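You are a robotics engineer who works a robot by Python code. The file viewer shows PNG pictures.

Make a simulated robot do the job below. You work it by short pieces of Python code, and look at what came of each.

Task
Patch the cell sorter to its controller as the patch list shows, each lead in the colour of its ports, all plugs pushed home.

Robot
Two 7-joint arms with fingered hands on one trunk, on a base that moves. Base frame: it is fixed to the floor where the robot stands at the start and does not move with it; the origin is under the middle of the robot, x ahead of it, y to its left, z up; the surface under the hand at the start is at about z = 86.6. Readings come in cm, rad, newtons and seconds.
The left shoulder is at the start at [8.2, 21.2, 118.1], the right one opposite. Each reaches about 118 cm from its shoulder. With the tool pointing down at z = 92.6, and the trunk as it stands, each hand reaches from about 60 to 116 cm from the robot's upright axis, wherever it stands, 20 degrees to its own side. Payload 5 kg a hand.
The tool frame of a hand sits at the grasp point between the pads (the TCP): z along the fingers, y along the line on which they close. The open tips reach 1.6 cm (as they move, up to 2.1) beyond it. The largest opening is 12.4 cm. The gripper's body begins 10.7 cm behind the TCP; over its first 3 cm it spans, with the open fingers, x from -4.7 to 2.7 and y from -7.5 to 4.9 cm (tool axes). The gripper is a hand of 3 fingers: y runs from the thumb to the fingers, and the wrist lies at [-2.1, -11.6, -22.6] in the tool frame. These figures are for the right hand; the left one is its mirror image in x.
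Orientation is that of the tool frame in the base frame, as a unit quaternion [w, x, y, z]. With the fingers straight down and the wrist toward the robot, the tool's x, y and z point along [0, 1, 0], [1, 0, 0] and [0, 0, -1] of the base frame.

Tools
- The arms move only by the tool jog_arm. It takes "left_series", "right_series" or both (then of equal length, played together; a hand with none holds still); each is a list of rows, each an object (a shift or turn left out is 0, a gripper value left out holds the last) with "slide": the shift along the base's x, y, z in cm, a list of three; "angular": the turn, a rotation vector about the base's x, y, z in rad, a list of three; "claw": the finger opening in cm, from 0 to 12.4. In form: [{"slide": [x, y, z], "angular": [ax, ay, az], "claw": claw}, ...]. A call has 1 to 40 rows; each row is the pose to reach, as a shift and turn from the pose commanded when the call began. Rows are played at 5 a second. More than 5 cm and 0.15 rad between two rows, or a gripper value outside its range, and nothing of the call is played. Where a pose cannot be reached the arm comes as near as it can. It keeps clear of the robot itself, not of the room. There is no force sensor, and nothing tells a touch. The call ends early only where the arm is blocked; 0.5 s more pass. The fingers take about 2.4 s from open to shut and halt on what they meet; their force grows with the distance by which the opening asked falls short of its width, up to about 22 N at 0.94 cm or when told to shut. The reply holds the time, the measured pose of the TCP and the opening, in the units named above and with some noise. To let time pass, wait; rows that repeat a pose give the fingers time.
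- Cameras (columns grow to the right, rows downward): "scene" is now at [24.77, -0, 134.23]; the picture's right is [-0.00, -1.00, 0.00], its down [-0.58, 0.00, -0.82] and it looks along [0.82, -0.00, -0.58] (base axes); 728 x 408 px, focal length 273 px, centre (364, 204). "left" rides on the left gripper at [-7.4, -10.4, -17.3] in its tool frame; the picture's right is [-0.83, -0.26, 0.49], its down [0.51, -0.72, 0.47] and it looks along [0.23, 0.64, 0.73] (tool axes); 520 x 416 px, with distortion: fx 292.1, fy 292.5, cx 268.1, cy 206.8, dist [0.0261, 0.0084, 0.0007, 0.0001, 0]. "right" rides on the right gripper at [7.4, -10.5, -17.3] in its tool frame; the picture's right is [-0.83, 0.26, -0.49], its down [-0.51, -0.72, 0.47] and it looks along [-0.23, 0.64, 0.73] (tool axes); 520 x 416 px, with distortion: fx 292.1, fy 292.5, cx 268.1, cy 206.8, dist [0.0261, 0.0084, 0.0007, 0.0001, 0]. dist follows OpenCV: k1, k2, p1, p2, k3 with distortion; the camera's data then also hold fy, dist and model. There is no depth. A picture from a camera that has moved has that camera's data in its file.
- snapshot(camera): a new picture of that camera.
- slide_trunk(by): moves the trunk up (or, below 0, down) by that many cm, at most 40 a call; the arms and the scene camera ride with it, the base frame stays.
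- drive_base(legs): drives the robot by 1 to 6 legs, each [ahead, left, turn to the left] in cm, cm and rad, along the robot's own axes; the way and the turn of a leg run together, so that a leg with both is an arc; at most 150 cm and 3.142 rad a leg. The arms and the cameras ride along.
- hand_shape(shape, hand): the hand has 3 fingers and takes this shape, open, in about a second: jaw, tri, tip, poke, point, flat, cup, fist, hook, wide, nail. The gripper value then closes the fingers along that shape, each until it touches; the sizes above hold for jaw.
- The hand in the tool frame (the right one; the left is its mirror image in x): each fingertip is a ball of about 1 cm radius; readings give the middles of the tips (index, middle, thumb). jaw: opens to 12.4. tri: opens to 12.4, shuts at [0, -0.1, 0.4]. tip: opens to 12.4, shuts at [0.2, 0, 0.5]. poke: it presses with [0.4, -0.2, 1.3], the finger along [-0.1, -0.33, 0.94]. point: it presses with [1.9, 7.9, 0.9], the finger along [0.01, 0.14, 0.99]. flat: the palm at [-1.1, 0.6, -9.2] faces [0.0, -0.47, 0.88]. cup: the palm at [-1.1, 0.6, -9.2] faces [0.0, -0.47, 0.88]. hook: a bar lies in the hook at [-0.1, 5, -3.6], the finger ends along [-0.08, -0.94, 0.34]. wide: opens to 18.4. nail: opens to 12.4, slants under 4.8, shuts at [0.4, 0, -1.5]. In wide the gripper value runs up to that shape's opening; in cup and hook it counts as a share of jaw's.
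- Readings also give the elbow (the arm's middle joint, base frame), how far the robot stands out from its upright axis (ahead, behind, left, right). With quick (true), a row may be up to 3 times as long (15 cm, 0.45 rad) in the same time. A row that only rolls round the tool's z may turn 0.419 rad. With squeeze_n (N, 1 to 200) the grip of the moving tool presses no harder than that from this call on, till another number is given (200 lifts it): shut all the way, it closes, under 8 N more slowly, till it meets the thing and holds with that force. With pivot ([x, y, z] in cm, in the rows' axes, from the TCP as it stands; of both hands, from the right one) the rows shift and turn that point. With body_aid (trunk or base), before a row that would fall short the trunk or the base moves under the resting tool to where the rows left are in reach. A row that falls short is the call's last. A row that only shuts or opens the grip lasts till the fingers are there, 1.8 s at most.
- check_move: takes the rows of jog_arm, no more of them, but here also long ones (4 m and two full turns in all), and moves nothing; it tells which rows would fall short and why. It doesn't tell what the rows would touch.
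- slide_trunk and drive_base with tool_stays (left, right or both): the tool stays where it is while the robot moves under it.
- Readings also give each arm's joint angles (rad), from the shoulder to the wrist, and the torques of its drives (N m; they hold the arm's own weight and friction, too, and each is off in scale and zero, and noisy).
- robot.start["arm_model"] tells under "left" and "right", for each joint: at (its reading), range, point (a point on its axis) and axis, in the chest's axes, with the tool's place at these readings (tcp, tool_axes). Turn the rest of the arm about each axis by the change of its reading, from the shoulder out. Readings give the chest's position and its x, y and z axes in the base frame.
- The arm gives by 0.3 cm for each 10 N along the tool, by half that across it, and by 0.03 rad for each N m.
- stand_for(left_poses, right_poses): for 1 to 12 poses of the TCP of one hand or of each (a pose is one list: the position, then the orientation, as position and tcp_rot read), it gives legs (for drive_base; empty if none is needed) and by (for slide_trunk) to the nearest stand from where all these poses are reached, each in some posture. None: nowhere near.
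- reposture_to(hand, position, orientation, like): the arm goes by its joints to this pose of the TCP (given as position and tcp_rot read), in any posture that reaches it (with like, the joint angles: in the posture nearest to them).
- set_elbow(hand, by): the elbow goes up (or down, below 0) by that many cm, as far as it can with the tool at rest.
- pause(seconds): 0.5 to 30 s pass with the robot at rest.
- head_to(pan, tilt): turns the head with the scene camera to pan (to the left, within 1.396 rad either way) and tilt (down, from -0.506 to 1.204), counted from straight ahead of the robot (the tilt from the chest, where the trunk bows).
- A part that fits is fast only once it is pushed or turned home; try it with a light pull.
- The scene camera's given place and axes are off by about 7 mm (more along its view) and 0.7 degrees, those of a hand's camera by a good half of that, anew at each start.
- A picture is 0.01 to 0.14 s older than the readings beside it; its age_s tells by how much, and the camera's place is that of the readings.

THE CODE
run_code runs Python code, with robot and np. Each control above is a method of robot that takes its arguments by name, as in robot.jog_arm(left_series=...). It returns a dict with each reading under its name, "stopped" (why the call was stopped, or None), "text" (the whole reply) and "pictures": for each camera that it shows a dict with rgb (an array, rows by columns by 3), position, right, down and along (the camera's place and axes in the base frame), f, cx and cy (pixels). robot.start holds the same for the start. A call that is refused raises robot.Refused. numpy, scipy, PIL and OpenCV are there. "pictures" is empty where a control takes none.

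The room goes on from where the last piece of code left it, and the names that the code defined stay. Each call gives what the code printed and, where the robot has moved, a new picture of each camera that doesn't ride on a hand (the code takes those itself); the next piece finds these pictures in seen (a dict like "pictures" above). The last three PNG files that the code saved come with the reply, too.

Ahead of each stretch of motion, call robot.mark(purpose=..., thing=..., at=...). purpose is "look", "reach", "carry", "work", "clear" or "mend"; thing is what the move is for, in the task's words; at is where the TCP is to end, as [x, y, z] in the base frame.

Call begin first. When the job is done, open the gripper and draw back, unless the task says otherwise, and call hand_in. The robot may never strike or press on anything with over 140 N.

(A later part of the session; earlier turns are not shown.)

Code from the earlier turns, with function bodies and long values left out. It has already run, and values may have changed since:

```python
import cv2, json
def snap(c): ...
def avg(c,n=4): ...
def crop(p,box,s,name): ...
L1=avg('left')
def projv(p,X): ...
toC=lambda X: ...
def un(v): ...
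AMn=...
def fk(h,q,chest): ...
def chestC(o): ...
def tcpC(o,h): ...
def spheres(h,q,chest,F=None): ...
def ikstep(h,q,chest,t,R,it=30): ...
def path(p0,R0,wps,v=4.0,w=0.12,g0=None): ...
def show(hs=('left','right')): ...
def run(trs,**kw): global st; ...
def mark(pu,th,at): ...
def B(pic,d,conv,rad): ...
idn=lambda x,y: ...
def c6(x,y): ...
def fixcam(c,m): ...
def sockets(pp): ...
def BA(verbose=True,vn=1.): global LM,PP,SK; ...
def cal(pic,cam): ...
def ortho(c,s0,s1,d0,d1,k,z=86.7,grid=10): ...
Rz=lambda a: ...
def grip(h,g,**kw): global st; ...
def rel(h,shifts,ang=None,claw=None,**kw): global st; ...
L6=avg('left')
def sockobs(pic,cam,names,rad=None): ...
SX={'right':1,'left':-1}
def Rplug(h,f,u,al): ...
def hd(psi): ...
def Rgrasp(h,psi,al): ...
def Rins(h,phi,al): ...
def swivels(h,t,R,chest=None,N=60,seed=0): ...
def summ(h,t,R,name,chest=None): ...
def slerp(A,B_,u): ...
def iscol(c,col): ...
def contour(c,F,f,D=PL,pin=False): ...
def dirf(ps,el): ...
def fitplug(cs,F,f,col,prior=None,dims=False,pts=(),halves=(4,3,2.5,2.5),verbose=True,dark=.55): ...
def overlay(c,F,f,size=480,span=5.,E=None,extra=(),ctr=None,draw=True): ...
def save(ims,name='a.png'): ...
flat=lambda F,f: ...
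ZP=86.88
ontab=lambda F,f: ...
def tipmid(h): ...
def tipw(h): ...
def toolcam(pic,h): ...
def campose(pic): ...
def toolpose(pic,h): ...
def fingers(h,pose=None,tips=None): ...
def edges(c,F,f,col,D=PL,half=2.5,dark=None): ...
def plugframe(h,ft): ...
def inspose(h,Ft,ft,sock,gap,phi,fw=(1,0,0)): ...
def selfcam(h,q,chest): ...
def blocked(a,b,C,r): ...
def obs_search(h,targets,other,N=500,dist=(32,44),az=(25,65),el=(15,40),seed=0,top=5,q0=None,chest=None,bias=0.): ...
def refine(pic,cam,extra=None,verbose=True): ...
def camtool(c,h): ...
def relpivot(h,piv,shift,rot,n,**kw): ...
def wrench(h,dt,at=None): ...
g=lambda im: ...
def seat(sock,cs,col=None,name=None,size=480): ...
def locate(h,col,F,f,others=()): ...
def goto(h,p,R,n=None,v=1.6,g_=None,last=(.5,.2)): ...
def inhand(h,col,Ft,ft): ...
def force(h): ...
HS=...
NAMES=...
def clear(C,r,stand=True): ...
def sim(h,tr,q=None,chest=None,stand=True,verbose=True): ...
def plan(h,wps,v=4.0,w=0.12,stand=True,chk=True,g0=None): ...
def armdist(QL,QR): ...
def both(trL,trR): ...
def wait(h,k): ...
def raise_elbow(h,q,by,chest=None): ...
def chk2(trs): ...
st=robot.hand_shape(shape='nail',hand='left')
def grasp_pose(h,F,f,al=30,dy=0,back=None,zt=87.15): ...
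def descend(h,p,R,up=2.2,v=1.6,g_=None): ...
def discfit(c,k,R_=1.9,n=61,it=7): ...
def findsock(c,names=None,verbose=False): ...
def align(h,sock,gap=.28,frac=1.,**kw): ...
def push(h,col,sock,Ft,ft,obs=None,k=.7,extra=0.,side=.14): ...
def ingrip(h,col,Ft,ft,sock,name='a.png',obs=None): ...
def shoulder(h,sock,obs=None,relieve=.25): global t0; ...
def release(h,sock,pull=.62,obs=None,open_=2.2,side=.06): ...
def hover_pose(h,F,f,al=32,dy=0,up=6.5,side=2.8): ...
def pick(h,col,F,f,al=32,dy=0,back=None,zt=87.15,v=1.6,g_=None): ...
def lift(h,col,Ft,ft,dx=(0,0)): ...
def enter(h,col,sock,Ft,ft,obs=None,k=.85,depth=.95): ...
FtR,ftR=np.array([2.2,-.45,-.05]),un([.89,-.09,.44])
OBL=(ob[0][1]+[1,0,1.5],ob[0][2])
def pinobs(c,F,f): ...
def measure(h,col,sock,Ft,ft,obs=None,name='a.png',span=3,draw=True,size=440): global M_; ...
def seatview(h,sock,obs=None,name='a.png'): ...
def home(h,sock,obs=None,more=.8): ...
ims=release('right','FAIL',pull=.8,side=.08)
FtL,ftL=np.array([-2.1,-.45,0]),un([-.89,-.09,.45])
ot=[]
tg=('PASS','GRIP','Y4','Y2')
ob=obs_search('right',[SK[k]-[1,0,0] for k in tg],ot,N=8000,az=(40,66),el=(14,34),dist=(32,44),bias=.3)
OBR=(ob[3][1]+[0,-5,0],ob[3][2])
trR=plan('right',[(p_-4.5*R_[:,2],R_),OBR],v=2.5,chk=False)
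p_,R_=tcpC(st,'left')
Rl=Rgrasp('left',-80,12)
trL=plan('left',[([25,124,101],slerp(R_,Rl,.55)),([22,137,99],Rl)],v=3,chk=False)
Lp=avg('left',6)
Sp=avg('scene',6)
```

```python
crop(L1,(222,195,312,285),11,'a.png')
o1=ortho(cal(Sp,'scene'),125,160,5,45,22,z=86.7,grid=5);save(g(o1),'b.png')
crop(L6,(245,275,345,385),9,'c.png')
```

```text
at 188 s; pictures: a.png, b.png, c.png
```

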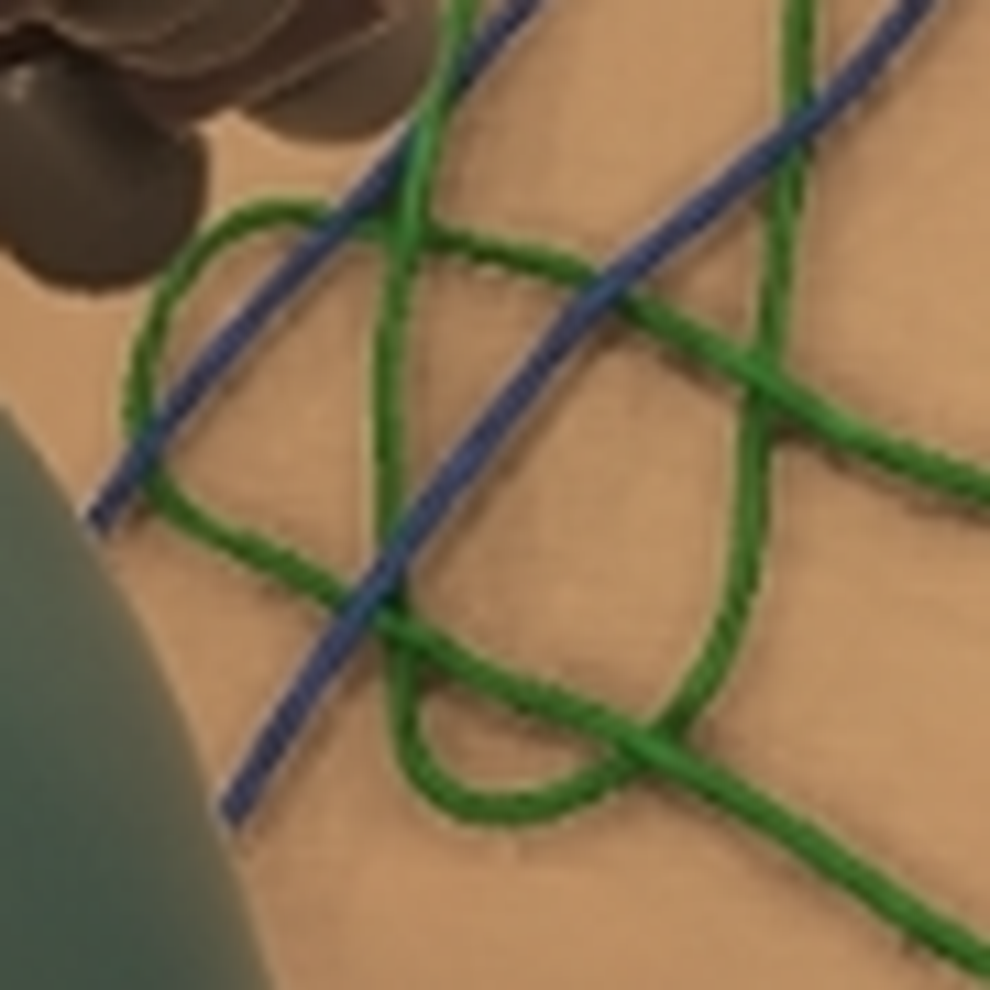

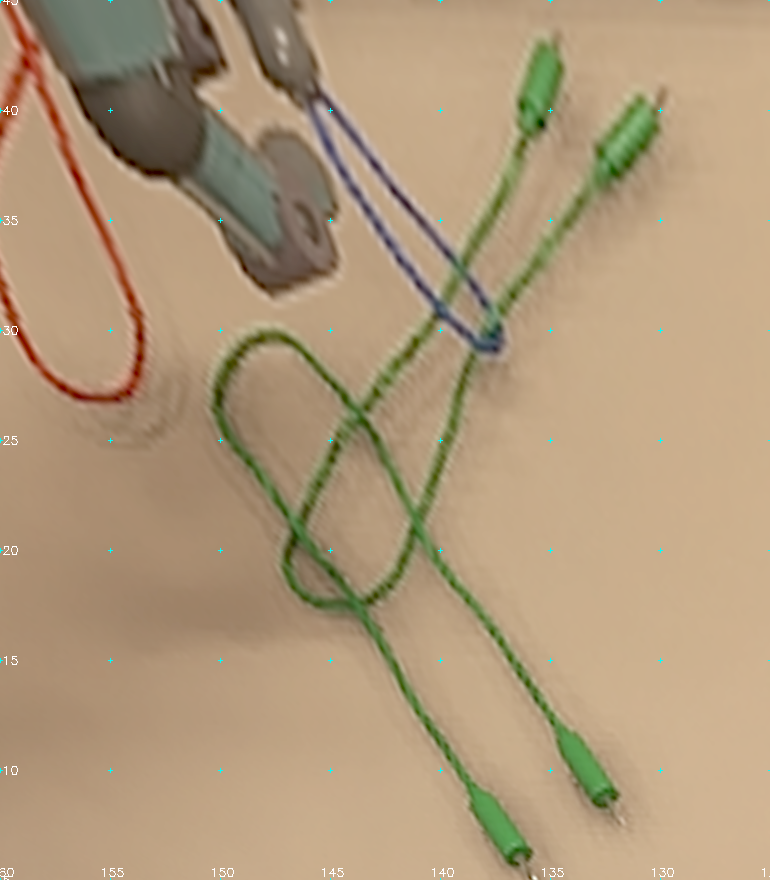

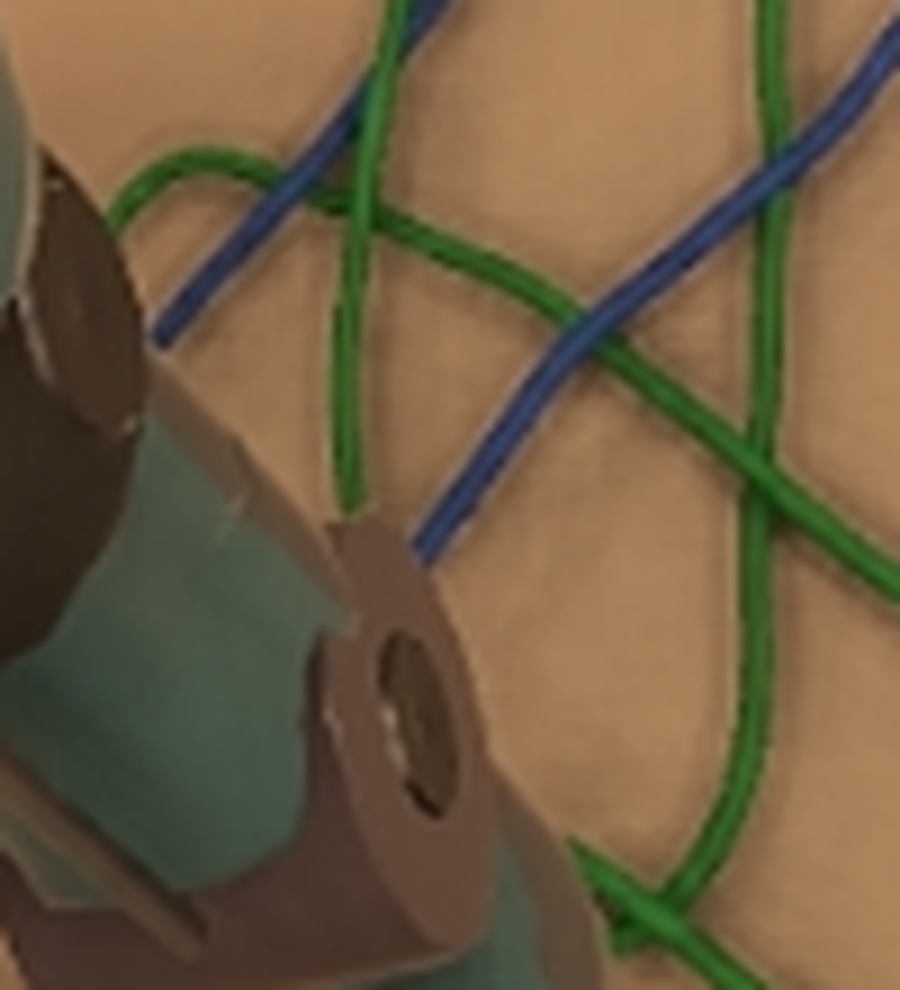

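```python
F,f=fitplug([cal(Sp,'scene')],np.array([6.,136.3,ZP]),hd(-146),'green',prior=ontab,halves=(4,3,2.5))
hov,Rr=hover_pose('left',F,f);pg,_=grasp_pose('left',F,f,32);p_,R_=tcpC(st,'left')
trL=plan('left',[(hov+[2,-1,3],slerp(R_,Rr,.8)),(hov,Rr,2.4)],v=3)
Q=sim('left',trL+path(hov,Rr,[(pg,Rr)]))[0]
for ph in(55,70):
  for up in(0,8):
    pi_,Ri=inspose('left',FtL,ftL,SK['PASS'],0,ph)
    sim('left',path(pg,Rr,[(pg+[3,-3,12],slerp(Rr,Ri,.1)),([15,115,103],slerp(Rr,Ri,.5)),([20,98,100],slerp(Rr,Ri,.85)),(pi_-[5,0,0],Ri),(pi_,Ri),(pi_+[.8,0,0],Ri)]),q=raise_elbow('left',Q[-1],up))
```

```text
F [  5.98 136.32  86.88] psi -145.3 el 0.1 sd [0.02 0.03 0.02] [0.68 0.56] n [36] off [0.01] rms 0.28 
left rows 10 err 0.000 lim 0.22 q [ 1.7   1.46 -1.31  2.11  2.19 -1.01 -0.34] elbow [-25. 182. 115.] {'selfcam': (4.3, 9, 'ua1')}
  check: every row is in reach
left rows 12 err 0.000 lim 0.22 q [ 1.64  1.37 -1.36  2.06  2.13 -0.92 -0.37] elbow [-22. 181. 113.] {'table': (0.6, 11, 'tIP'), 'selfcam': (4.3, 9, 'ua1')}
left rows 29 err 0.000 lim 0.02 q [ 1.65  0.23 -0.94  1.4   0.87 -1.58  2.9 ] elbow [  8. 142.  99.] {'table': (-0.6, 23, 'elb'), 'panel': (1.2, 28, 'cam'), 'plugs': (5.5, 28, 'tIP'), 'selfcam': (4.8, 0, 'ua1')}
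left rows 29 err 0.000 lim 0.02 q [ 1.65  0.23 -0.94  1.4   0.87 -1.58  2.9 ] elbow [  8. 142.  99.] {'table': (-0.6, 23, 'elb'), 'panel': (1.2, 28, 'cam'), 'plugs': (5.5, 28, 'tIP'), 'selfcam': (4.8, 0, 'ua1')}
left rows 29 err 0.000 lim 0.02 q [ 1.57  0.29 -0.87  1.45  0.99 -1.39  2.9 ] elbow [  6. 145.  96.] {'table': (-3.6, 22, 'elb'), 'panel': (1.0, 28, 'cam'), 'selfcam': (4.7, 0, 'ua1')}
left rows 29 err 0.000 lim 0.02 q [ 1.57  0.29 -0.87  1.45  0.99 -1.39  2.9 ] elbow [  6. 145.  96.] {'table': (-3.6, 22, 'elb'), 'panel': (1.0, 28, 'cam'), 'selfcam': (4.8, 0, 'ua1')}
at 188 s; pictures: scene
```

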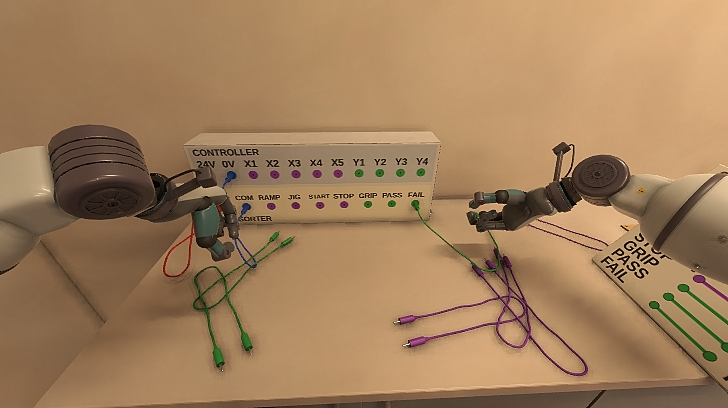

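```python
def family(h,p,R,q0,chest=None,zs=(102,108,114,120)):
    ch=chest or chestC(st);rng0=AMn[h]['rng'].copy();AMn[h]['rng']=rng0+np.array([[0,0]]*6+[[-2,2]]);q=ikstep(h,q0,ch,p,R,60)[0];out=[]
    for z in zs:
        q=raise_elbow(h,q,z-fk(h,q,ch)[2][3][2],ch);out.append('z%.0f q5 %.2f q6 %.2f q7 %.2f'%(fk(h,q,ch)[2][3][2],*q[4:]))
    AMn[h]['rng']=rng0;return ' | '.join(out)
ch=chestC(st)
for dy in(0,-10):
  for k in('PASS','GRIP'):
    for ph in(0,25,55,75):
        pi_,Ri=inspose('left',FtL,ftL,SK[k],-.8,ph);print(dy,k,ph,family('left',pi_,Ri,[1.7,.3,-1,1.4,.9,-1.5,2.8],(ch[0]+[0,dy,0],ch[1])))
pg,Rr=grasp_pose('right',F,f,32);print('right gA',family('right',pg,Rr,[1.9,.1,-1.5,1.7,-1.5,1.5,2.2]))
```

```text
0 PASS 0 z112 q5 0.79 q6 -1.99 q7 2.78 | z112 q5 0.79 q6 -1.99 q7 2.78 | z114 q5 0.88 q6 -1.95 q7 2.82 | z120 q5 1.18 q6 -1.82 q7 2.90
0 PASS 25 z102 q5 0.55 q6 -1.94 q7 2.75 | z108 q5 0.83 q6 -1.83 q7 2.89 | z114 q5 1.07 q6 -1.70 q7 2.98 | z120 q5 1.28 q6 -1.56 q7 3.04
0 PASS 55 z102 q5 0.99 q6 -1.50 q7 2.96 | z108 q5 1.16 q6 -1.35 q7 3.04 | z114 q5 1.31 q6 -1.22 q7 3.09 | z120 q5 1.47 q6 -1.06 q7 3.12
0 PASS 75 z102 q5 1.23 q6 -1.12 q7 2.99 | z108 q5 1.37 q6 -0.97 q7 3.04 | z114 q5 1.52 q6 -0.81 q7 3.07 | z120 q5 1.68 q6 -0.66 q7 3.06
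0 GRIP 0 z113 q5 0.83 q6 -1.99 q7 2.81 | z113 q5 0.83 q6 -1.99 q7 2.81 | z114 q5 0.88 q6 -1.96 q7 2.83 | z120 q5 1.13 q6 -1.84 q7 2.92
0 GRIP 25 z102 q5 0.62 q6 -1.94 q7 2.75 | z108 q5 0.88 q6 -1.81 q7 2.88 | z114 q5 1.07 q6 -1.69 q7 2.97 | z120 q5 1.25 q6 -1.55 q7 3.03
0 GRIP 55 z102 q5 1.04 q6 -1.49 q7 2.92 | z108 q5 1.19 q6 -1.35 q7 2.99 | z114 q5 1.33 q6 -1.21 q7 3.04 | z120 q5 1.47 q6 -1.06 q7 3.07
0 GRIP 75 z102 q5 1.29 q6 -1.12 q7 2.92 | z108 q5 1.43 q6 -0.97 q7 2.96 | z114 q5 1.56 q6 -0.82 q7 2.97 | z120 q5 1.72 q6 -0.67 q7 2.96
-10 PASS 0 z113 q5 0.83 q6 -1.99 q7 2.81 | z113 q5 0.83 q6 -1.99 q7 2.81 | z114 q5 0.88 q6 -1.96 q7 2.83 | z120 q5 1.11 q6 -1.83 q7 2.92
-10 PASS 25 z102 q5 0.65 q6 -1.93 q7 2.74 | z108 q5 0.88 q6 -1.81 q7 2.87 | z114 q5 1.08 q6 -1.68 q7 2.96 | z120 q5 1.24 q6 -1.55 q7 3.02
-10 PASS 55 z102 q5 1.06 q6 -1.49 q7 2.90 | z108 q5 1.20 q6 -1.35 q7 2.96 | z114 q5 1.34 q6 -1.20 q7 3.01 | z120 q5 1.47 q6 -1.06 q7 3.04
-10 PASS 75 z102 q5 1.31 q6 -1.13 q7 2.89 | z108 q5 1.45 q6 -0.97 q7 2.92 | z114 q5 1.59 q6 -0.82 q7 2.93 | z120 q5 1.75 q6 -0.67 q7 2.91
-10 GRIP 0 z112 q5 0.80 q6 -1.99 q7 2.78 | z112 q5 0.80 q6 -1.99 q7 2.78 | z114 q5 0.86 q6 -1.95 q7 2.81 | z120 q5 1.06 q6 -1.83 q7 2.90
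-10 GRIP 25 z102 q5 0.69 q6 -1.91 q7 2.71 | z108 q5 0.90 q6 -1.79 q7 2.83 | z114 q5 1.08 q6 -1.66 q7 2.92 | z120 q5 1.23 q6 -1.53 q7 2.98
-10 GRIP 55 z102 q5 1.10 q6 -1.48 q7 2.83 | z108 q5 1.24 q6 -1.34 q7 2.89 | z114 q5 1.37 q6 -1.19 q7 2.93 | z120 q5 1.50 q6 -1.04 q7 2.95
-10 GRIP 75 z102 q5 1.38 q6 -1.14 q7 2.79 | z108 q5 1.52 q6 -0.98 q7 2.81 | z114 q5 1.66 q6 -0.83 q7 2.81 | z120 q5 1.82 q6 -0.69 q7 2.77
right gA z102 q5 -1.13 q6 1.61 q7 2.44 | z108 q5 -0.92 q6 1.46 q7 2.35 | z114 q5 -0.73 q6 1.35 q7 2.25 | z120 q5 -0.49 q6 1.26 q7 2.11
at 188 s; pictures: none, as the robot has not moved
```

```python
def handclear(h,sock,ph,filled,Ft=FtR,ft=ftR,gap=-.75):
    p,R=inspose(h,Ft,ft,SK[sock],gap,ph);C=p+(HS[:,:3]*[SX[h],1,1])@R.T;r=HS[:,3]
    Q=np.array([SK[k]-[b,0,dz] for k in filled for b,dz in((.6,0),(1.5,0),(2.4,0),(3.4,0),(4.2,0))]);rr=np.tile([.62,.62,.62,.4,.25],len(filled))
    Q2=np.array([SK[k]-[b,0,dz] for k in filled for b,dz in((5,.15),(6,.4),(7,.8),(8,1.4),(9,2.2),(10,3.2))])
    D=(np.linalg.norm(C[:,None]-Q[None],axis=2)-rr).min(1)-r;D2=np.linalg.norm(C[:,None]-Q2[None],axis=2).min(1)-.2-r
    return '%d: %.1f %s / cable %.1f %s'%(ph,D.min(),NAMES[10+D.argmin()],D2.min(),NAMES[10+D2.argmin()])
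for s_,fl in(('PASS',['GRIP','FAIL']),('Y1',['X5','Y2']),('X1',['0V']),('Y2',['Y1'])):
    print(s_,[handclear('right',s_,ph,fl) for ph in(0,15,25,35,45,55,65,75,85)])
```

```text
PASS ['0: 1.2 tIP / cable 2.1 tIP', '15: 1.0 iDIP / cable 1.4 mPIP', '25: 0.7 iDIP / cable 1.0 mPIP', '35: -0.0 iPIP / cable 0.1 iPIP', '45: -0.8 iPIP / cable -1.0 iPIP', '55: -0.3 iPIP / cable -0.5 iPIP', '65: 0.8 iPIP / cable 0.3 mMCP', '75: 0.9 iMCP / cable -0.8 mMCP', '85: 1.3 iMCP / cable -1.5 mMCP']
Y1 ['0: 0.3 tIP / cable 1.3 tIP', '15: -0.1 iDIP / cable 0.4 mPIP', '25: -0.5 iDIP / cable -0.2 mPIP', '35: -0.3 iDIP / cable -0.4 mPIP', '45: -0.4 iPIP / cable -0.5 iPIP', '55: -0.1 iPIP / cable -0.3 iPIP', '65: 0.7 iPIP / cable 0.5 iPIP', '75: 1.7 iPIP / cable 0.1 mMCP', '85: 2.2 iMCP / cable -0.4 mMCP']
X1 ['0: 0.3 tIP / cable 1.3 tIP', '15: 1.4 tIP / cable 2.3 tIP', '25: 2.3 tIP / cable 3.1 tIP', '35: 3.0 tIP / cable 3.8 tIP', '45: 3.8 tIP / cable 4.6 tIP', '55: 4.5 tIP / cable 5.3 tIP', '65: 5.2 tIP / cable 5.9 tIP', '75: 5.8 tIP / cable 6.3 mDIP', '85: 6.3 mDIP / cable 6.2 mDIP']
Y2 ['0: 0.3 tIP / cable 1.3 tIP', '15: 1.4 tIP / cable 2.3 tIP', '25: 2.3 tIP / cable 3.1 tIP', '35: 3.0 tIP / cable 3.8 tIP', '45: 3.8 tIP / cable 4.6 tIP', '55: 4.5 tIP / cable 5.3 tIP', '65: 5.2 tIP / cable 5.9 tIP', '75: 5.8 tIP / cable 6.3 mDIP', '85: 6.3 mDIP / cable 6.2 mDIP']
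at 188 s; pictures: none, as the robot has not moved
```

```python
hov,Rr=hover_pose('right',F,f);pg,_=grasp_pose('right',F,f,32)
p_,R_=tcpC(st,'right')
trR=plan('right',[([24,98,102],slerp(R_,Rgrasp('right',-50,32),.6)),([14,115,101],Rgrasp('right',-80,32)),(hov+[0,-3,3],Rgrasp('right',-135,32)),(hov,Rr,2.4)],chk=False,w=.125)
sim('right',trR+path(hov,Rr,[(pg,Rr)]))
p_,R_=tcpC(st,'left')
trL=plan('left',[([18,155,107],slerp(R_,OBL[1],.3)),([20,170,108],slerp(R_,OBL[1],.5))],chk=False,v=3)
both(trL,trR+path(hov,Rr,[(pg,Rr)]));chk2({'left':trL,'right':trR})
```

```text
right rows 28 err 0.000 lim 0.02 q [ 2.14  0.03 -1.77  1.35 -0.66  1.41  2.27] elbow [ 11.  93. 118.] {'selfcam': (-7.1, 21, 'ua1')}
right rows 30 err 0.000 lim 0.02 q [ 2.06 -0.02 -1.82  1.31 -0.71  1.34  2.24] elbow [ 10.  96. 115.] {'table': (0.6, 29, 'tIP'), 'selfcam': (-7.1, 21, 'ua1')}
left rows 12 err 0.000 lim 0.25 q [ 1.93  1.62 -1.17  1.69  1.86 -1.28  0.93] elbow [-33. 183. 119.] {}
arms (28.1, 27, 'tIP', 'mMCP')
check: every row is in reach
left
at 188 s; pictures: scene
```

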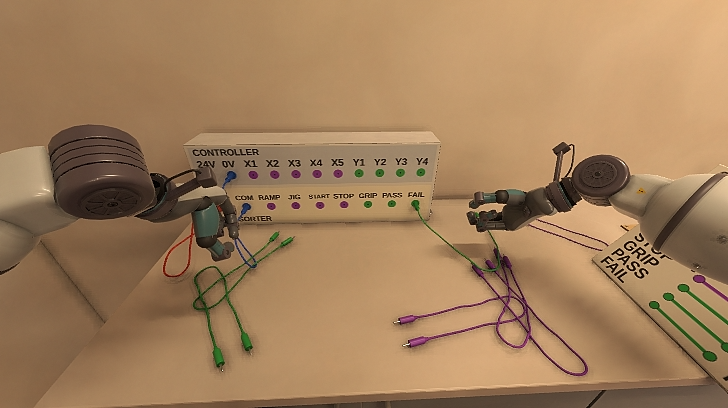

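```python
ch2=(ch[0]+[-.4,-11,0],ch[1])
hov,Rr=hover_pose('left',F,f);pg,_=grasp_pose('left',F,f,32);p_,R_=tcpC(st,'left');p_=p_+[-.4,-11,0]
Q=sim('left',path(p_,R_,[(hov+[2,-1,3],slerp(R_,Rr,.8)),(hov,Rr),(pg,Rr)]),chest=ch2)[0]
for ph in(60,68,75):
    pi_,Ri=inspose('left',FtL,ftL,SK['GRIP'],0,ph)
    sim('left',path(pg,Rr,[(pg+[3,-3,12],slerp(Rr,Ri,.1)),([15,115,104],slerp(Rr,Ri,.4)),([22,100,102],slerp(Rr,Ri,.7)),(pi_-[5,0,0],Ri),(pi_,Ri),(pi_+[.8,0,0],Ri)]),q=Q[-1],chest=ch2)
q=np.array(st['right_joint angles'])
for u in(.25,.5,.75,1): q=sim('right',[(*tcpC(st,'right'),None)],q=q,chest=(ch[0]+np.array([-.4,-11,0])*u,ch[1]),verbose=u==1)[0][-1]
print({k:round(float(v.min()),1) for k,v in clear(*spheres('right',q,ch2)).items()})
for k in('GRIP','PASS','Y2','Y4'):print(k,projv(cal(snap('right'),'right'),SK[k]-[1,0,0]))
```

```text
left rows 12 err 0.000 lim 0.25 q [ 1.68  1.48 -1.42  1.91  2.29 -1.05 -0.63] elbow [-27. 171. 115.] {'table': (0.6, 11, 'tIP'), 'selfcam': (2.1, 9, 'ua1')}
left rows 25 err 0.000 lim 0.02 q [ 1.98  0.69 -1.49  1.54  1.41 -1.13  2.89] elbow [  4. 150. 113.] {'table': (2.4, 22, 'iDIP'), 'panel': (1.0, 24, 'cam'), 'selfcam': (2.7, 0, 'ua1')}
left rows 25 err 0.000 lim 0.05 q [ 1.96  0.73 -1.49  1.54  1.51 -1.    2.85] elbow [  3. 152. 112.] {'table': (1.9, 22, 'iDIP'), 'panel': (1.0, 24, 'cam'), 'selfcam': (2.7, 0, 'ua1')}
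left rows 25 err 0.000 lim 0.10 q [ 1.96  0.76 -1.52  1.54  1.63 -0.88  2.79] elbow [  2. 153. 112.] {'table': (1.5, 22, 'iDIP'), 'panel': (1.0, 24, 'cam'), 'selfcam': (2.7, 0, 'ua1')}
right rows 1 err 0.000 lim 0.74 q [ 1.78  1.03 -1.26  1.78 -1.33  0.86 -1.02] elbow [-13.  42. 110.] {'stand': (-0.5, 0, 'elb')}
{'table': 7.2, 'panel': 13.9, 'wall': 23.4, 'board': 16.3, 'stand': -0.5, 'plugs': 13.8}
GRIP [154.52 268.5 ]
PASS [163.08 238.91]
Y2 [ 87.65 309.56]
Y4 [ 90.1  248.49]
at 188 s; pictures: none, as the robot has not moved
```

```python
mark('reach','green lead, first plug',pg)
st=robot.set_elbow(hand='right',by=10)
q=np.array(st['right_joint angles'])
for u in(.25,.5,.75,1): q=sim('right',[(*tcpC(st,'right'),None)],q=q,chest=(ch[0]+np.array([-.3,-9,0])*u,ch[1]),verbose=u==1)[0][-1]
cl=clear(*spheres('right',q,(ch[0]+[-.3,-9,0],ch[1])))['stand'].min();print(cl)
if cl>3:
    st=robot.drive_base(legs=[[0,-9,0]],tool_stays='right');show();print(st['stopped'],toC(st['robot x, y, heading'][:2]+[0]),clear(*spheres('right',st['right_joint angles'],chestC(st)))['stand'].min())
    p_,R_=tcpC(st,'left')
    trL=plan('left',[(hov+[2,-1,3],slerp(R_,Rr,.8)),(hov,Rr,2.4)],v=3)
    run({'left':trL})
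    F,f,i0=locate('left','green',F,f)
    if len(fitplug.E[0])>15:
        Ft,ft,i1=pick('left','green',F,f);save([i0,i1])
    else: save([i0])
```

```text
right rows 1 err 0.000 lim 0.61 q [ 2.3   1.04 -1.96  1.76 -0.93  0.61 -1.26] elbow [-13.  43. 122.] {'stand': (4.3, 0, 'elb')}
4.270922042043672
left p [ 21.67 128.06  99.14] z [ 0.03 -0.21 -0.98] x [-0.17  0.96 -0.21] gap 2.26 q [ 1.92  1.22 -1.28  2.26  1.03 -1.32  1.35] elb [-15.14 169.49 115.24]
right p [33.74 86.17 98.7 ] z [ 0.2   0.97 -0.12] x [ 0.93 -0.15  0.34] gap 2.23 q [ 2.31  1.04 -1.97  1.76 -0.93  0.61 -1.26] elb [-12.37  43.35 121.81]
None [-45.55 105.52   0.  ] 4.557146229844957
left rows 10 err 0.000 lim 0.24 q [ 1.75  1.55 -1.37  1.99  2.31 -1.12 -0.55] elbow [-30. 174. 117.] {'selfcam': (2.5, 9, 'ua1')}
  check: every row is in reach
left miss [ 0.01 -0.11  0.09] rot [-0.25 -0.16  0.04]
left p [  5.98 139.43  92.27] z [-0.43 -0.31 -0.85] x [ 0.7   0.48 -0.53] gap 2.35 q [ 1.69  1.55 -1.31  1.99  2.31 -1.12 -0.55] elb [-29.46 173.77 116.98]
F [  6.   136.48  86.88] psi -145.1 el 0.0 sd [0.02 0.03 0.02] [0.77 0.57] n [20] off [-0.11] rms 0.16 
left rows 3 err 0.000 lim 0.56 q [ 1.63  1.47 -1.37  1.94  2.26 -1.02 -0.59] elbow [-26. 173. 115.] {'table': (0.6, 2, 'tIP'), 'selfcam': (2.9, 2, 'ua1')}
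moved [ 1.69 -2.06 -6.15] asked [ 1.62 -2.03 -6.54] rot [0.18 0.03 0.07] gap 2.4  
tips off [0.02 0.08 0.5 ] [[-0.47, 2.06, -1.53], [1.26, -0.42, -5.72], [-0.16, -2.29, -1.67]]
gap 0.59 [[-0.51, 1.12, -1.48], [1.3, -0.36, -6.39], [-0.27, -1.45, -1.7]] None
F [  5.73 136.7   86.88] psi -149.8 el -0.0 sd [0.01 0.02 0.02] [0.61 0.56] n [26] off [-0.11] rms 0.57 
in tool [-2.18 -0.44 -0.01] [-0.84 -0.08  0.53] back 2.34
at 198 s; pictures: scene, a.png
```

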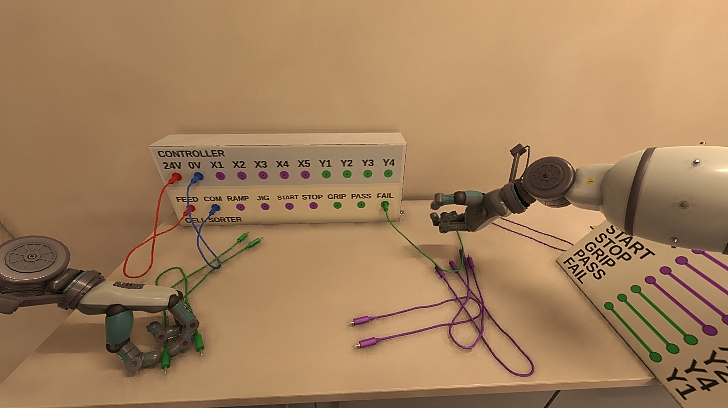

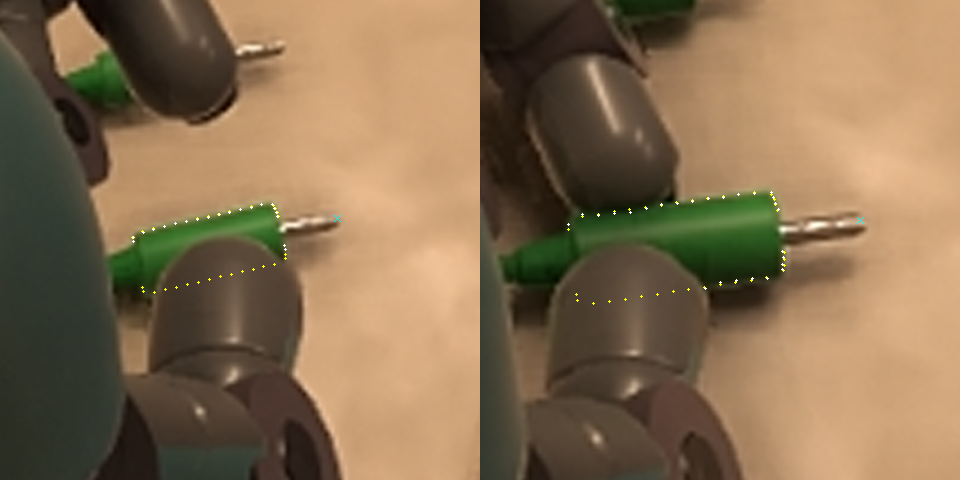

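```python
mark('carry','green lead, first plug to GRIP',SK['GRIP'])
Ft,ft,i2=lift('left','green',Ft,ft)
p_,R_=tcpC(st,'left');pi_,Ri=inspose('left',Ft,ft,SK['GRIP'],1.0,72)
trL=plan('left',[(p_+[1,-5,9],slerp(R_,Ri,.1)),([11,114,106],slerp(R_,Ri,.35))],v=2.6,w=.1)
run({'left':trL},squeeze_n=9)
Ft,ft,i2=inhand('left','green',Ft,ft)
Sp=avg('scene');crop(Sp,(110,190,400,390),5,'a.png');save([i2,cv2.resize(avg('right')['rgb'],(600,480))],'b.png')
```

```text
moved [ 0.11 -0.03  3.84] asked [0 0 4] rot [0. 0. 0.] gap 0.58  
in hand [-2.18 -0.44  0.  ] [-0.85 -0.08  0.52] back 2.33 n 24 gap 0.58
left rows 13 err 0.000 lim 0.27 q [ 1.92  1.27 -1.32  2.24  1.89 -0.81  1.14] elbow [-17. 170. 116.] {'table': (5.5, 0, 'mDIP'), 'selfcam': (3.1, 0, 'ua1')}
  check: every row is in reach
left miss [ 0.01 -0.06  0.3 ] rot [-0.07 -0.12 -0.08]
left p [ 11.01 113.94 106.3 ] z [-0.41 -0.75 -0.51] x [-0.14  0.61 -0.78] gap 0.42 q [ 1.96  1.27 -1.35  2.24  1.9  -0.81  1.14] elb [-17.14 170.38 116.48]
in hand [-2.14 -0.46  0.09] [-0.85 -0.09  0.51] back 2.35 n 26 gap 0.42
at 203 s; pictures: scene, a.png, b.png
```

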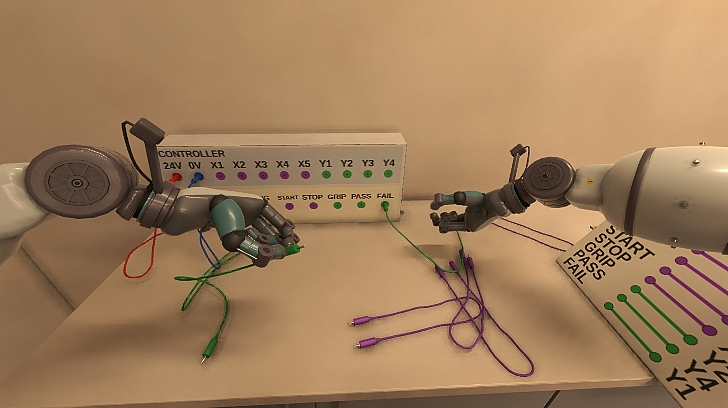

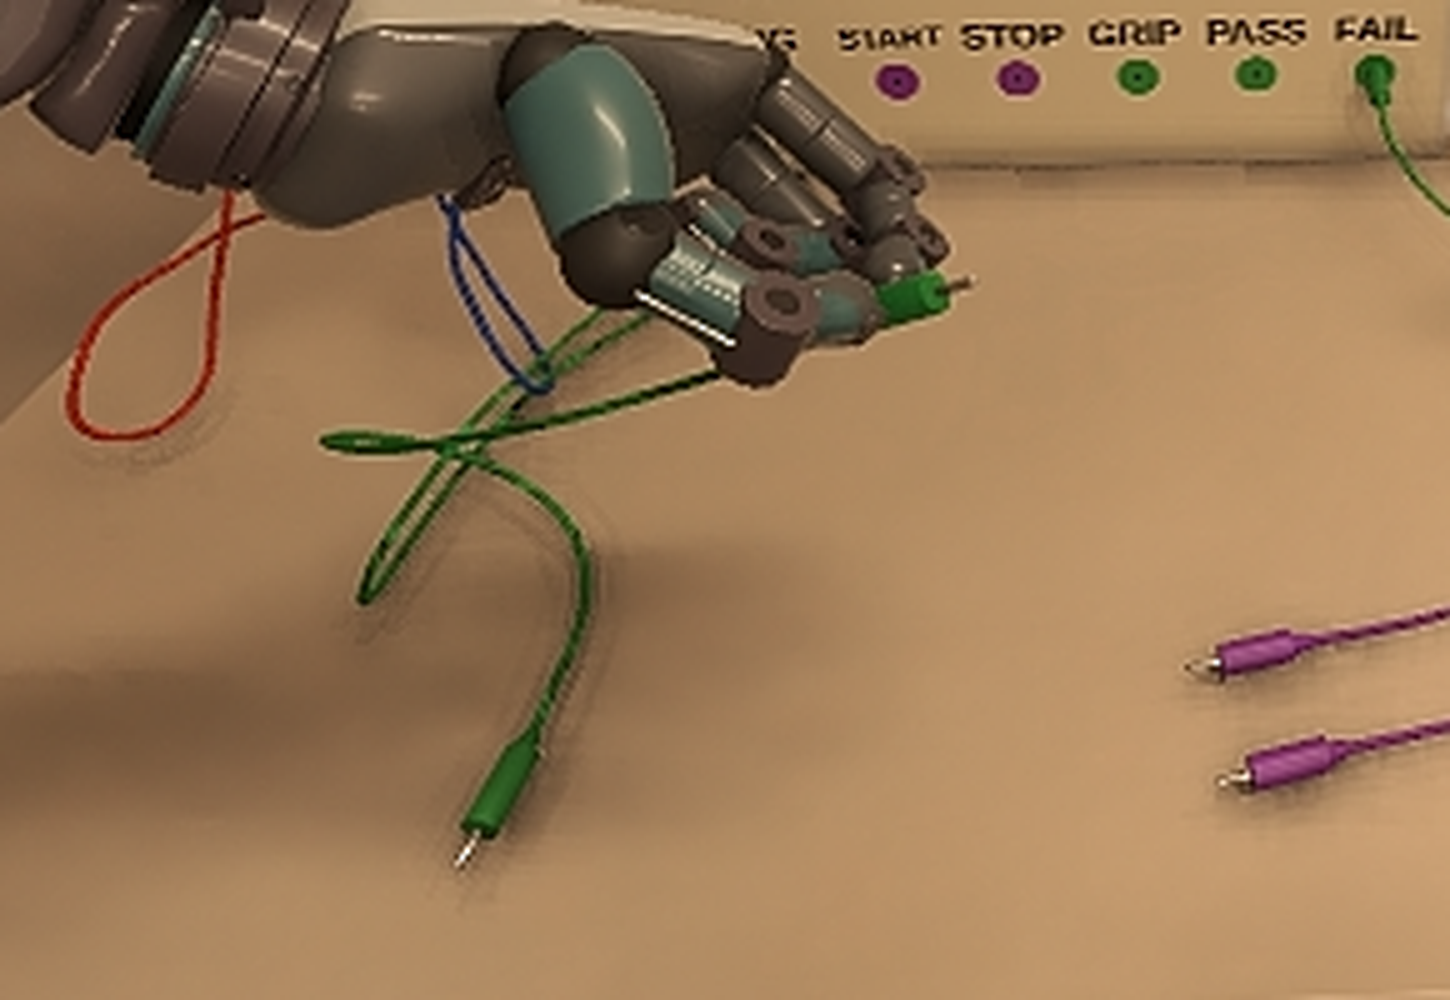

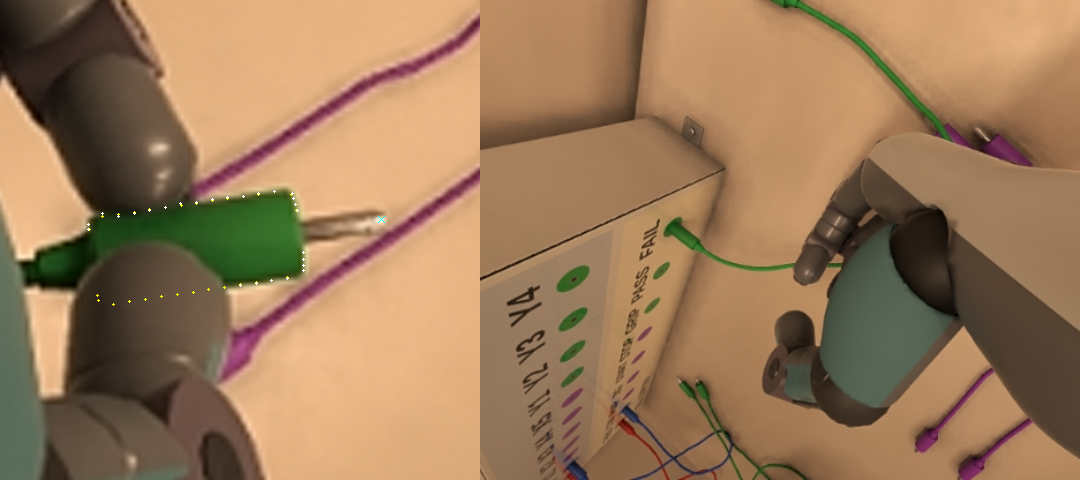

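```python
p_,R_=tcpC(st,'left')
trL=plan('left',[([14,90,106],slerp(R_,Ri,.2))],v=2.2,w=.1);both(trL,wait('right',1))
run({'left':trL})
Ft,ft,i2=inhand('left','green',Ft,ft)
Sp=avg('scene');crop(Sp,(110,190,400,390),5,'a.png');save([i2,cv2.resize(avg('right')['rgb'],(600,480))],'b.png')
```

```text
left rows 11 err 0.000 lim 0.25 q [ 2.02  0.74 -1.45  2.21  1.23 -0.83  2.24] elbow [  3. 155. 116.] {}
  check: every row is in reach
arms (13.3, 10, 'iDIP', 'tIP')
left miss [-0.01  0.02 -0.02] rot [ 0.37 -0.23  0.18]
left p [ 13.99  90.02 105.98] z [-0.27 -0.87 -0.4 ] x [-0.45  0.48 -0.75] gap 0.52 q [ 2.04  0.74 -1.45  2.21  1.23 -0.83  2.24] elb [  2.48 154.61 115.72]
in hand [-2.17 -0.45  0.08] [-0.88 -0.08  0.47] back 2.34 n 26 gap 0.52
at 207 s; pictures: scene, a.png, b.png
```

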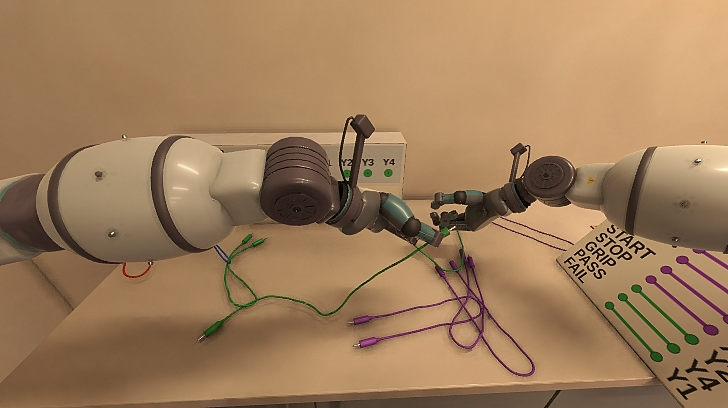

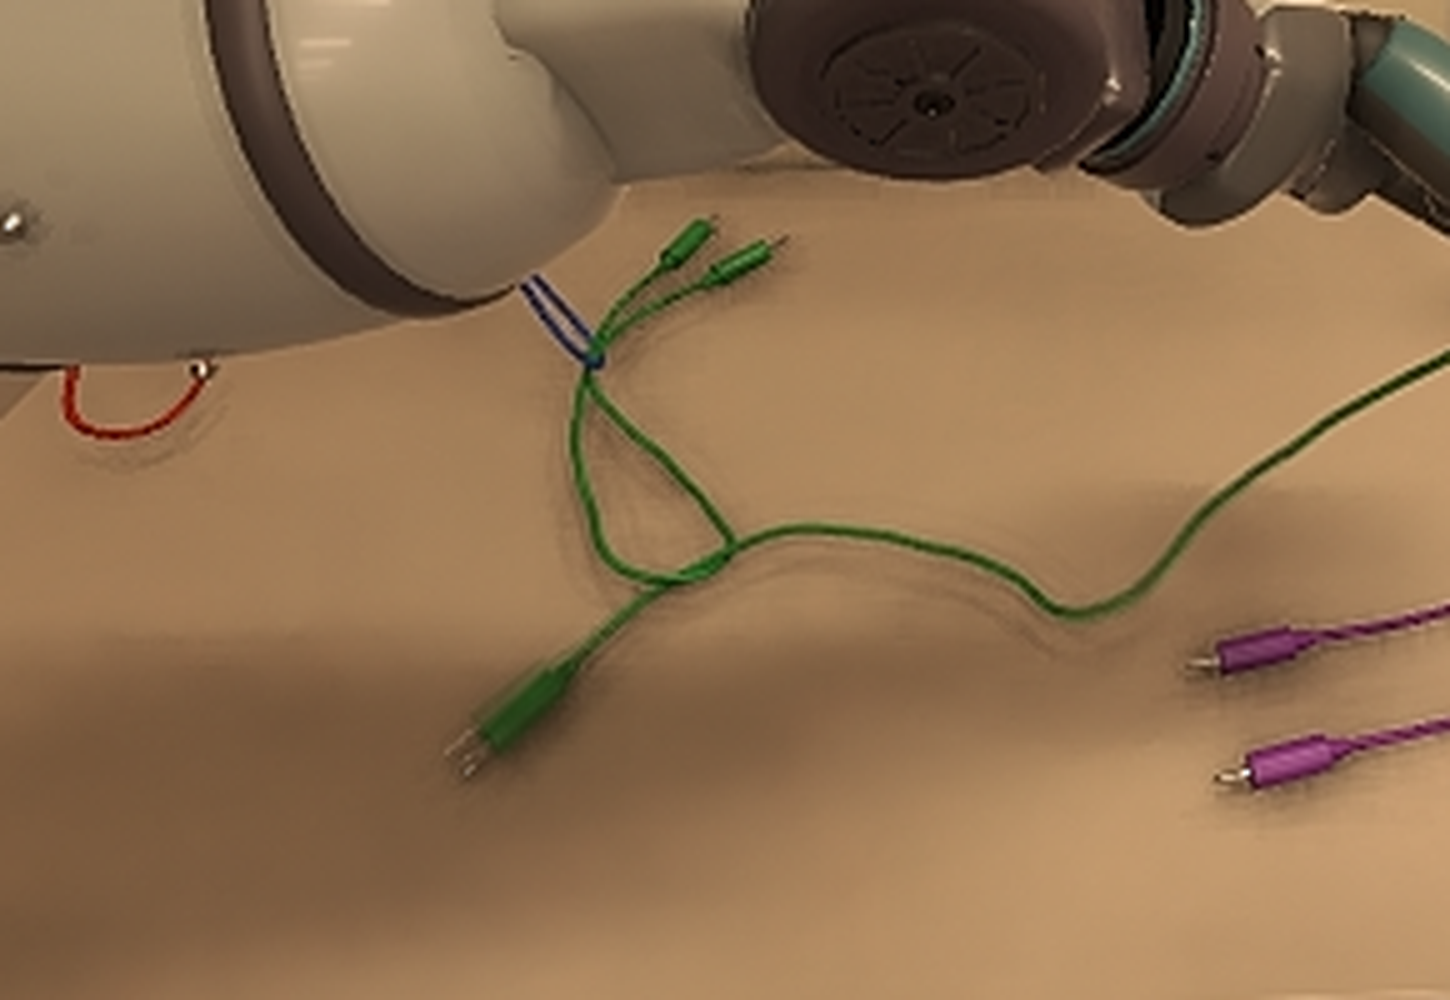

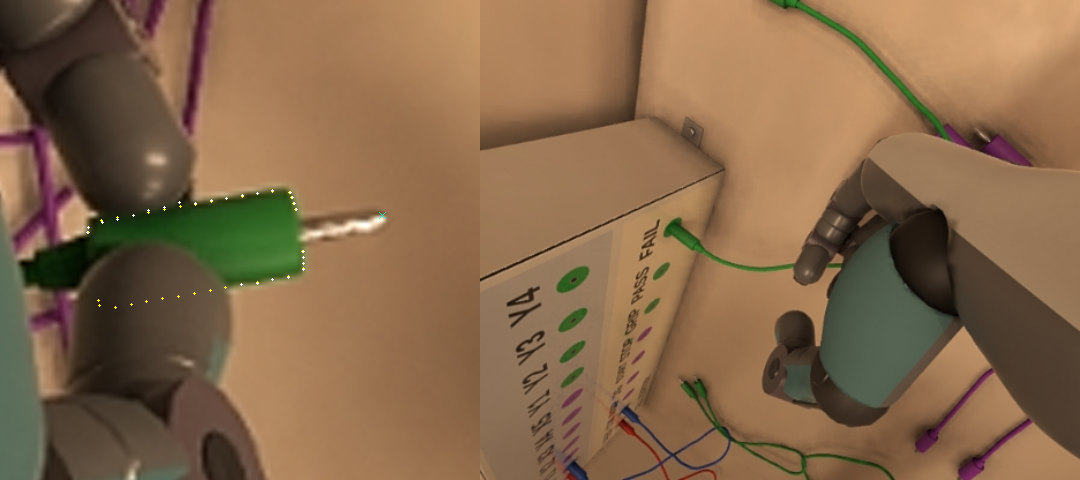

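```python
p_,R_=tcpC(st,'left')
trL=plan('left',[([6,74,116],R_)],v=2.0,w=.1);both(trL,wait('right',1))
run({'left':trL})
Ft,ft,i2=inhand('left','green',Ft,ft)
Sp=avg('scene',2);crop(Sp,(150,190,440,390),4,'a.png')
```

```text
left rows 11 err 0.000 lim 0.30 q [ 2.2   0.35 -1.38  2.15  1.17 -1.05  2.61] elbow [ 10. 138. 123.] {}
  check: every row is in reach
arms (8.3, 9, 'iDIP', 'w1')
left miss [-0.11  0.13 -0.09] rot [ 0.05  0.47 -0.12]
left p [  5.89  74.13 115.91] z [-0.28 -0.87 -0.4 ] x [-0.46  0.49 -0.74] gap 0.52 q [ 2.2   0.35 -1.38  2.15  1.18 -1.04  2.61] elb [ 10.26 137.92 122.87]
in hand [-2.16 -0.44  0.26] [-0.84 -0.06  0.54] back 2.47 n 19 gap 0.52
at 211 s; pictures: scene, a.png
```

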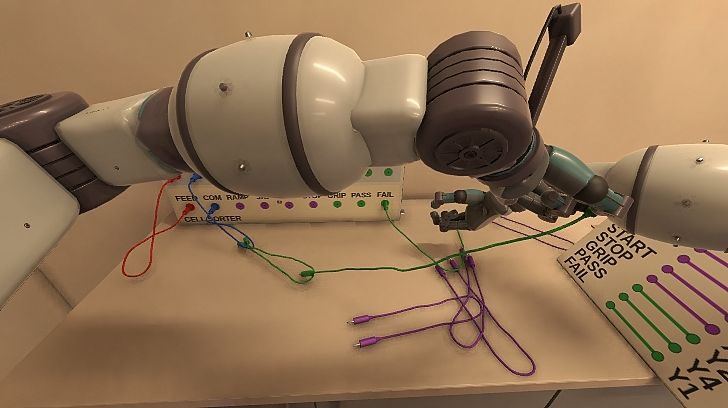

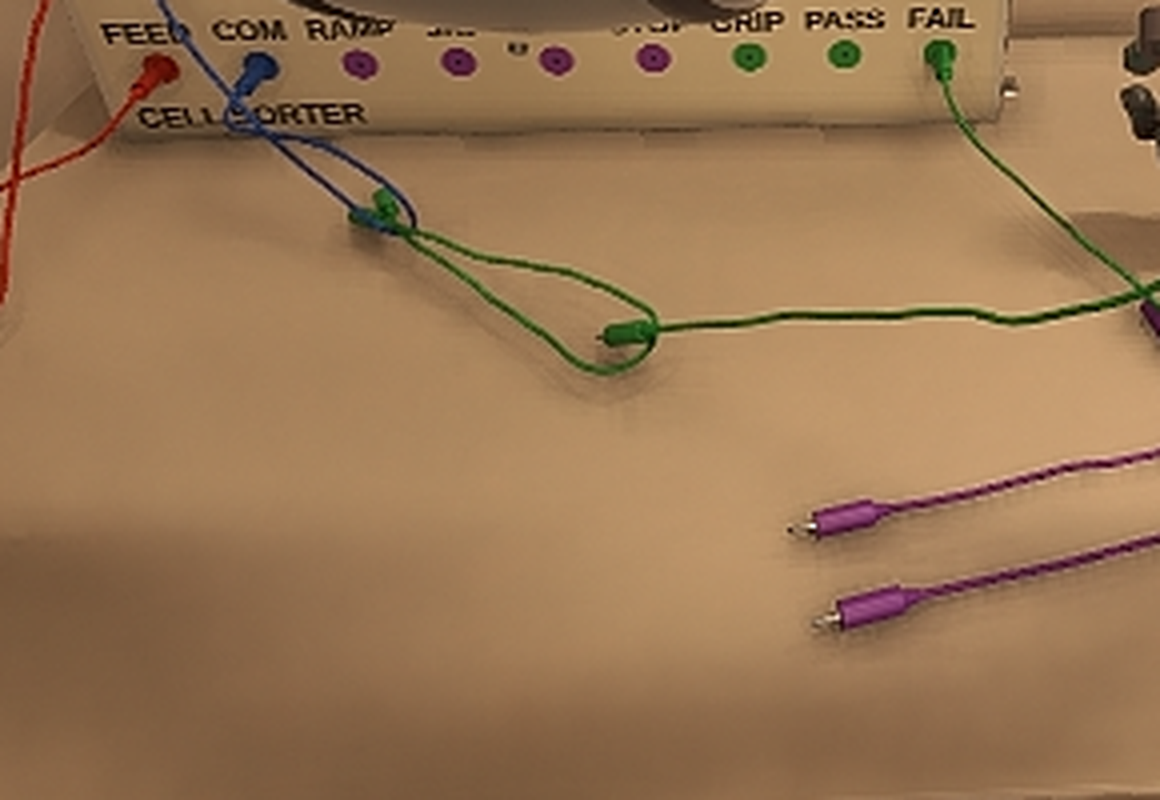

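```python
Rp_=avg('right',6);Sp=avg('scene',6);c=cal(Rp_,'right');print(projv(c,np.array([[36,133,87],[24,117,87.]])))
crop(Rp_,(120,296,340,416),6,'a.png');crop(Sp,(195,200,335,295),10,'b.png')
```

```text
[[195.71 350.71]
 [275.23 364.22]]
at 211 s; pictures: a.png, b.png
```

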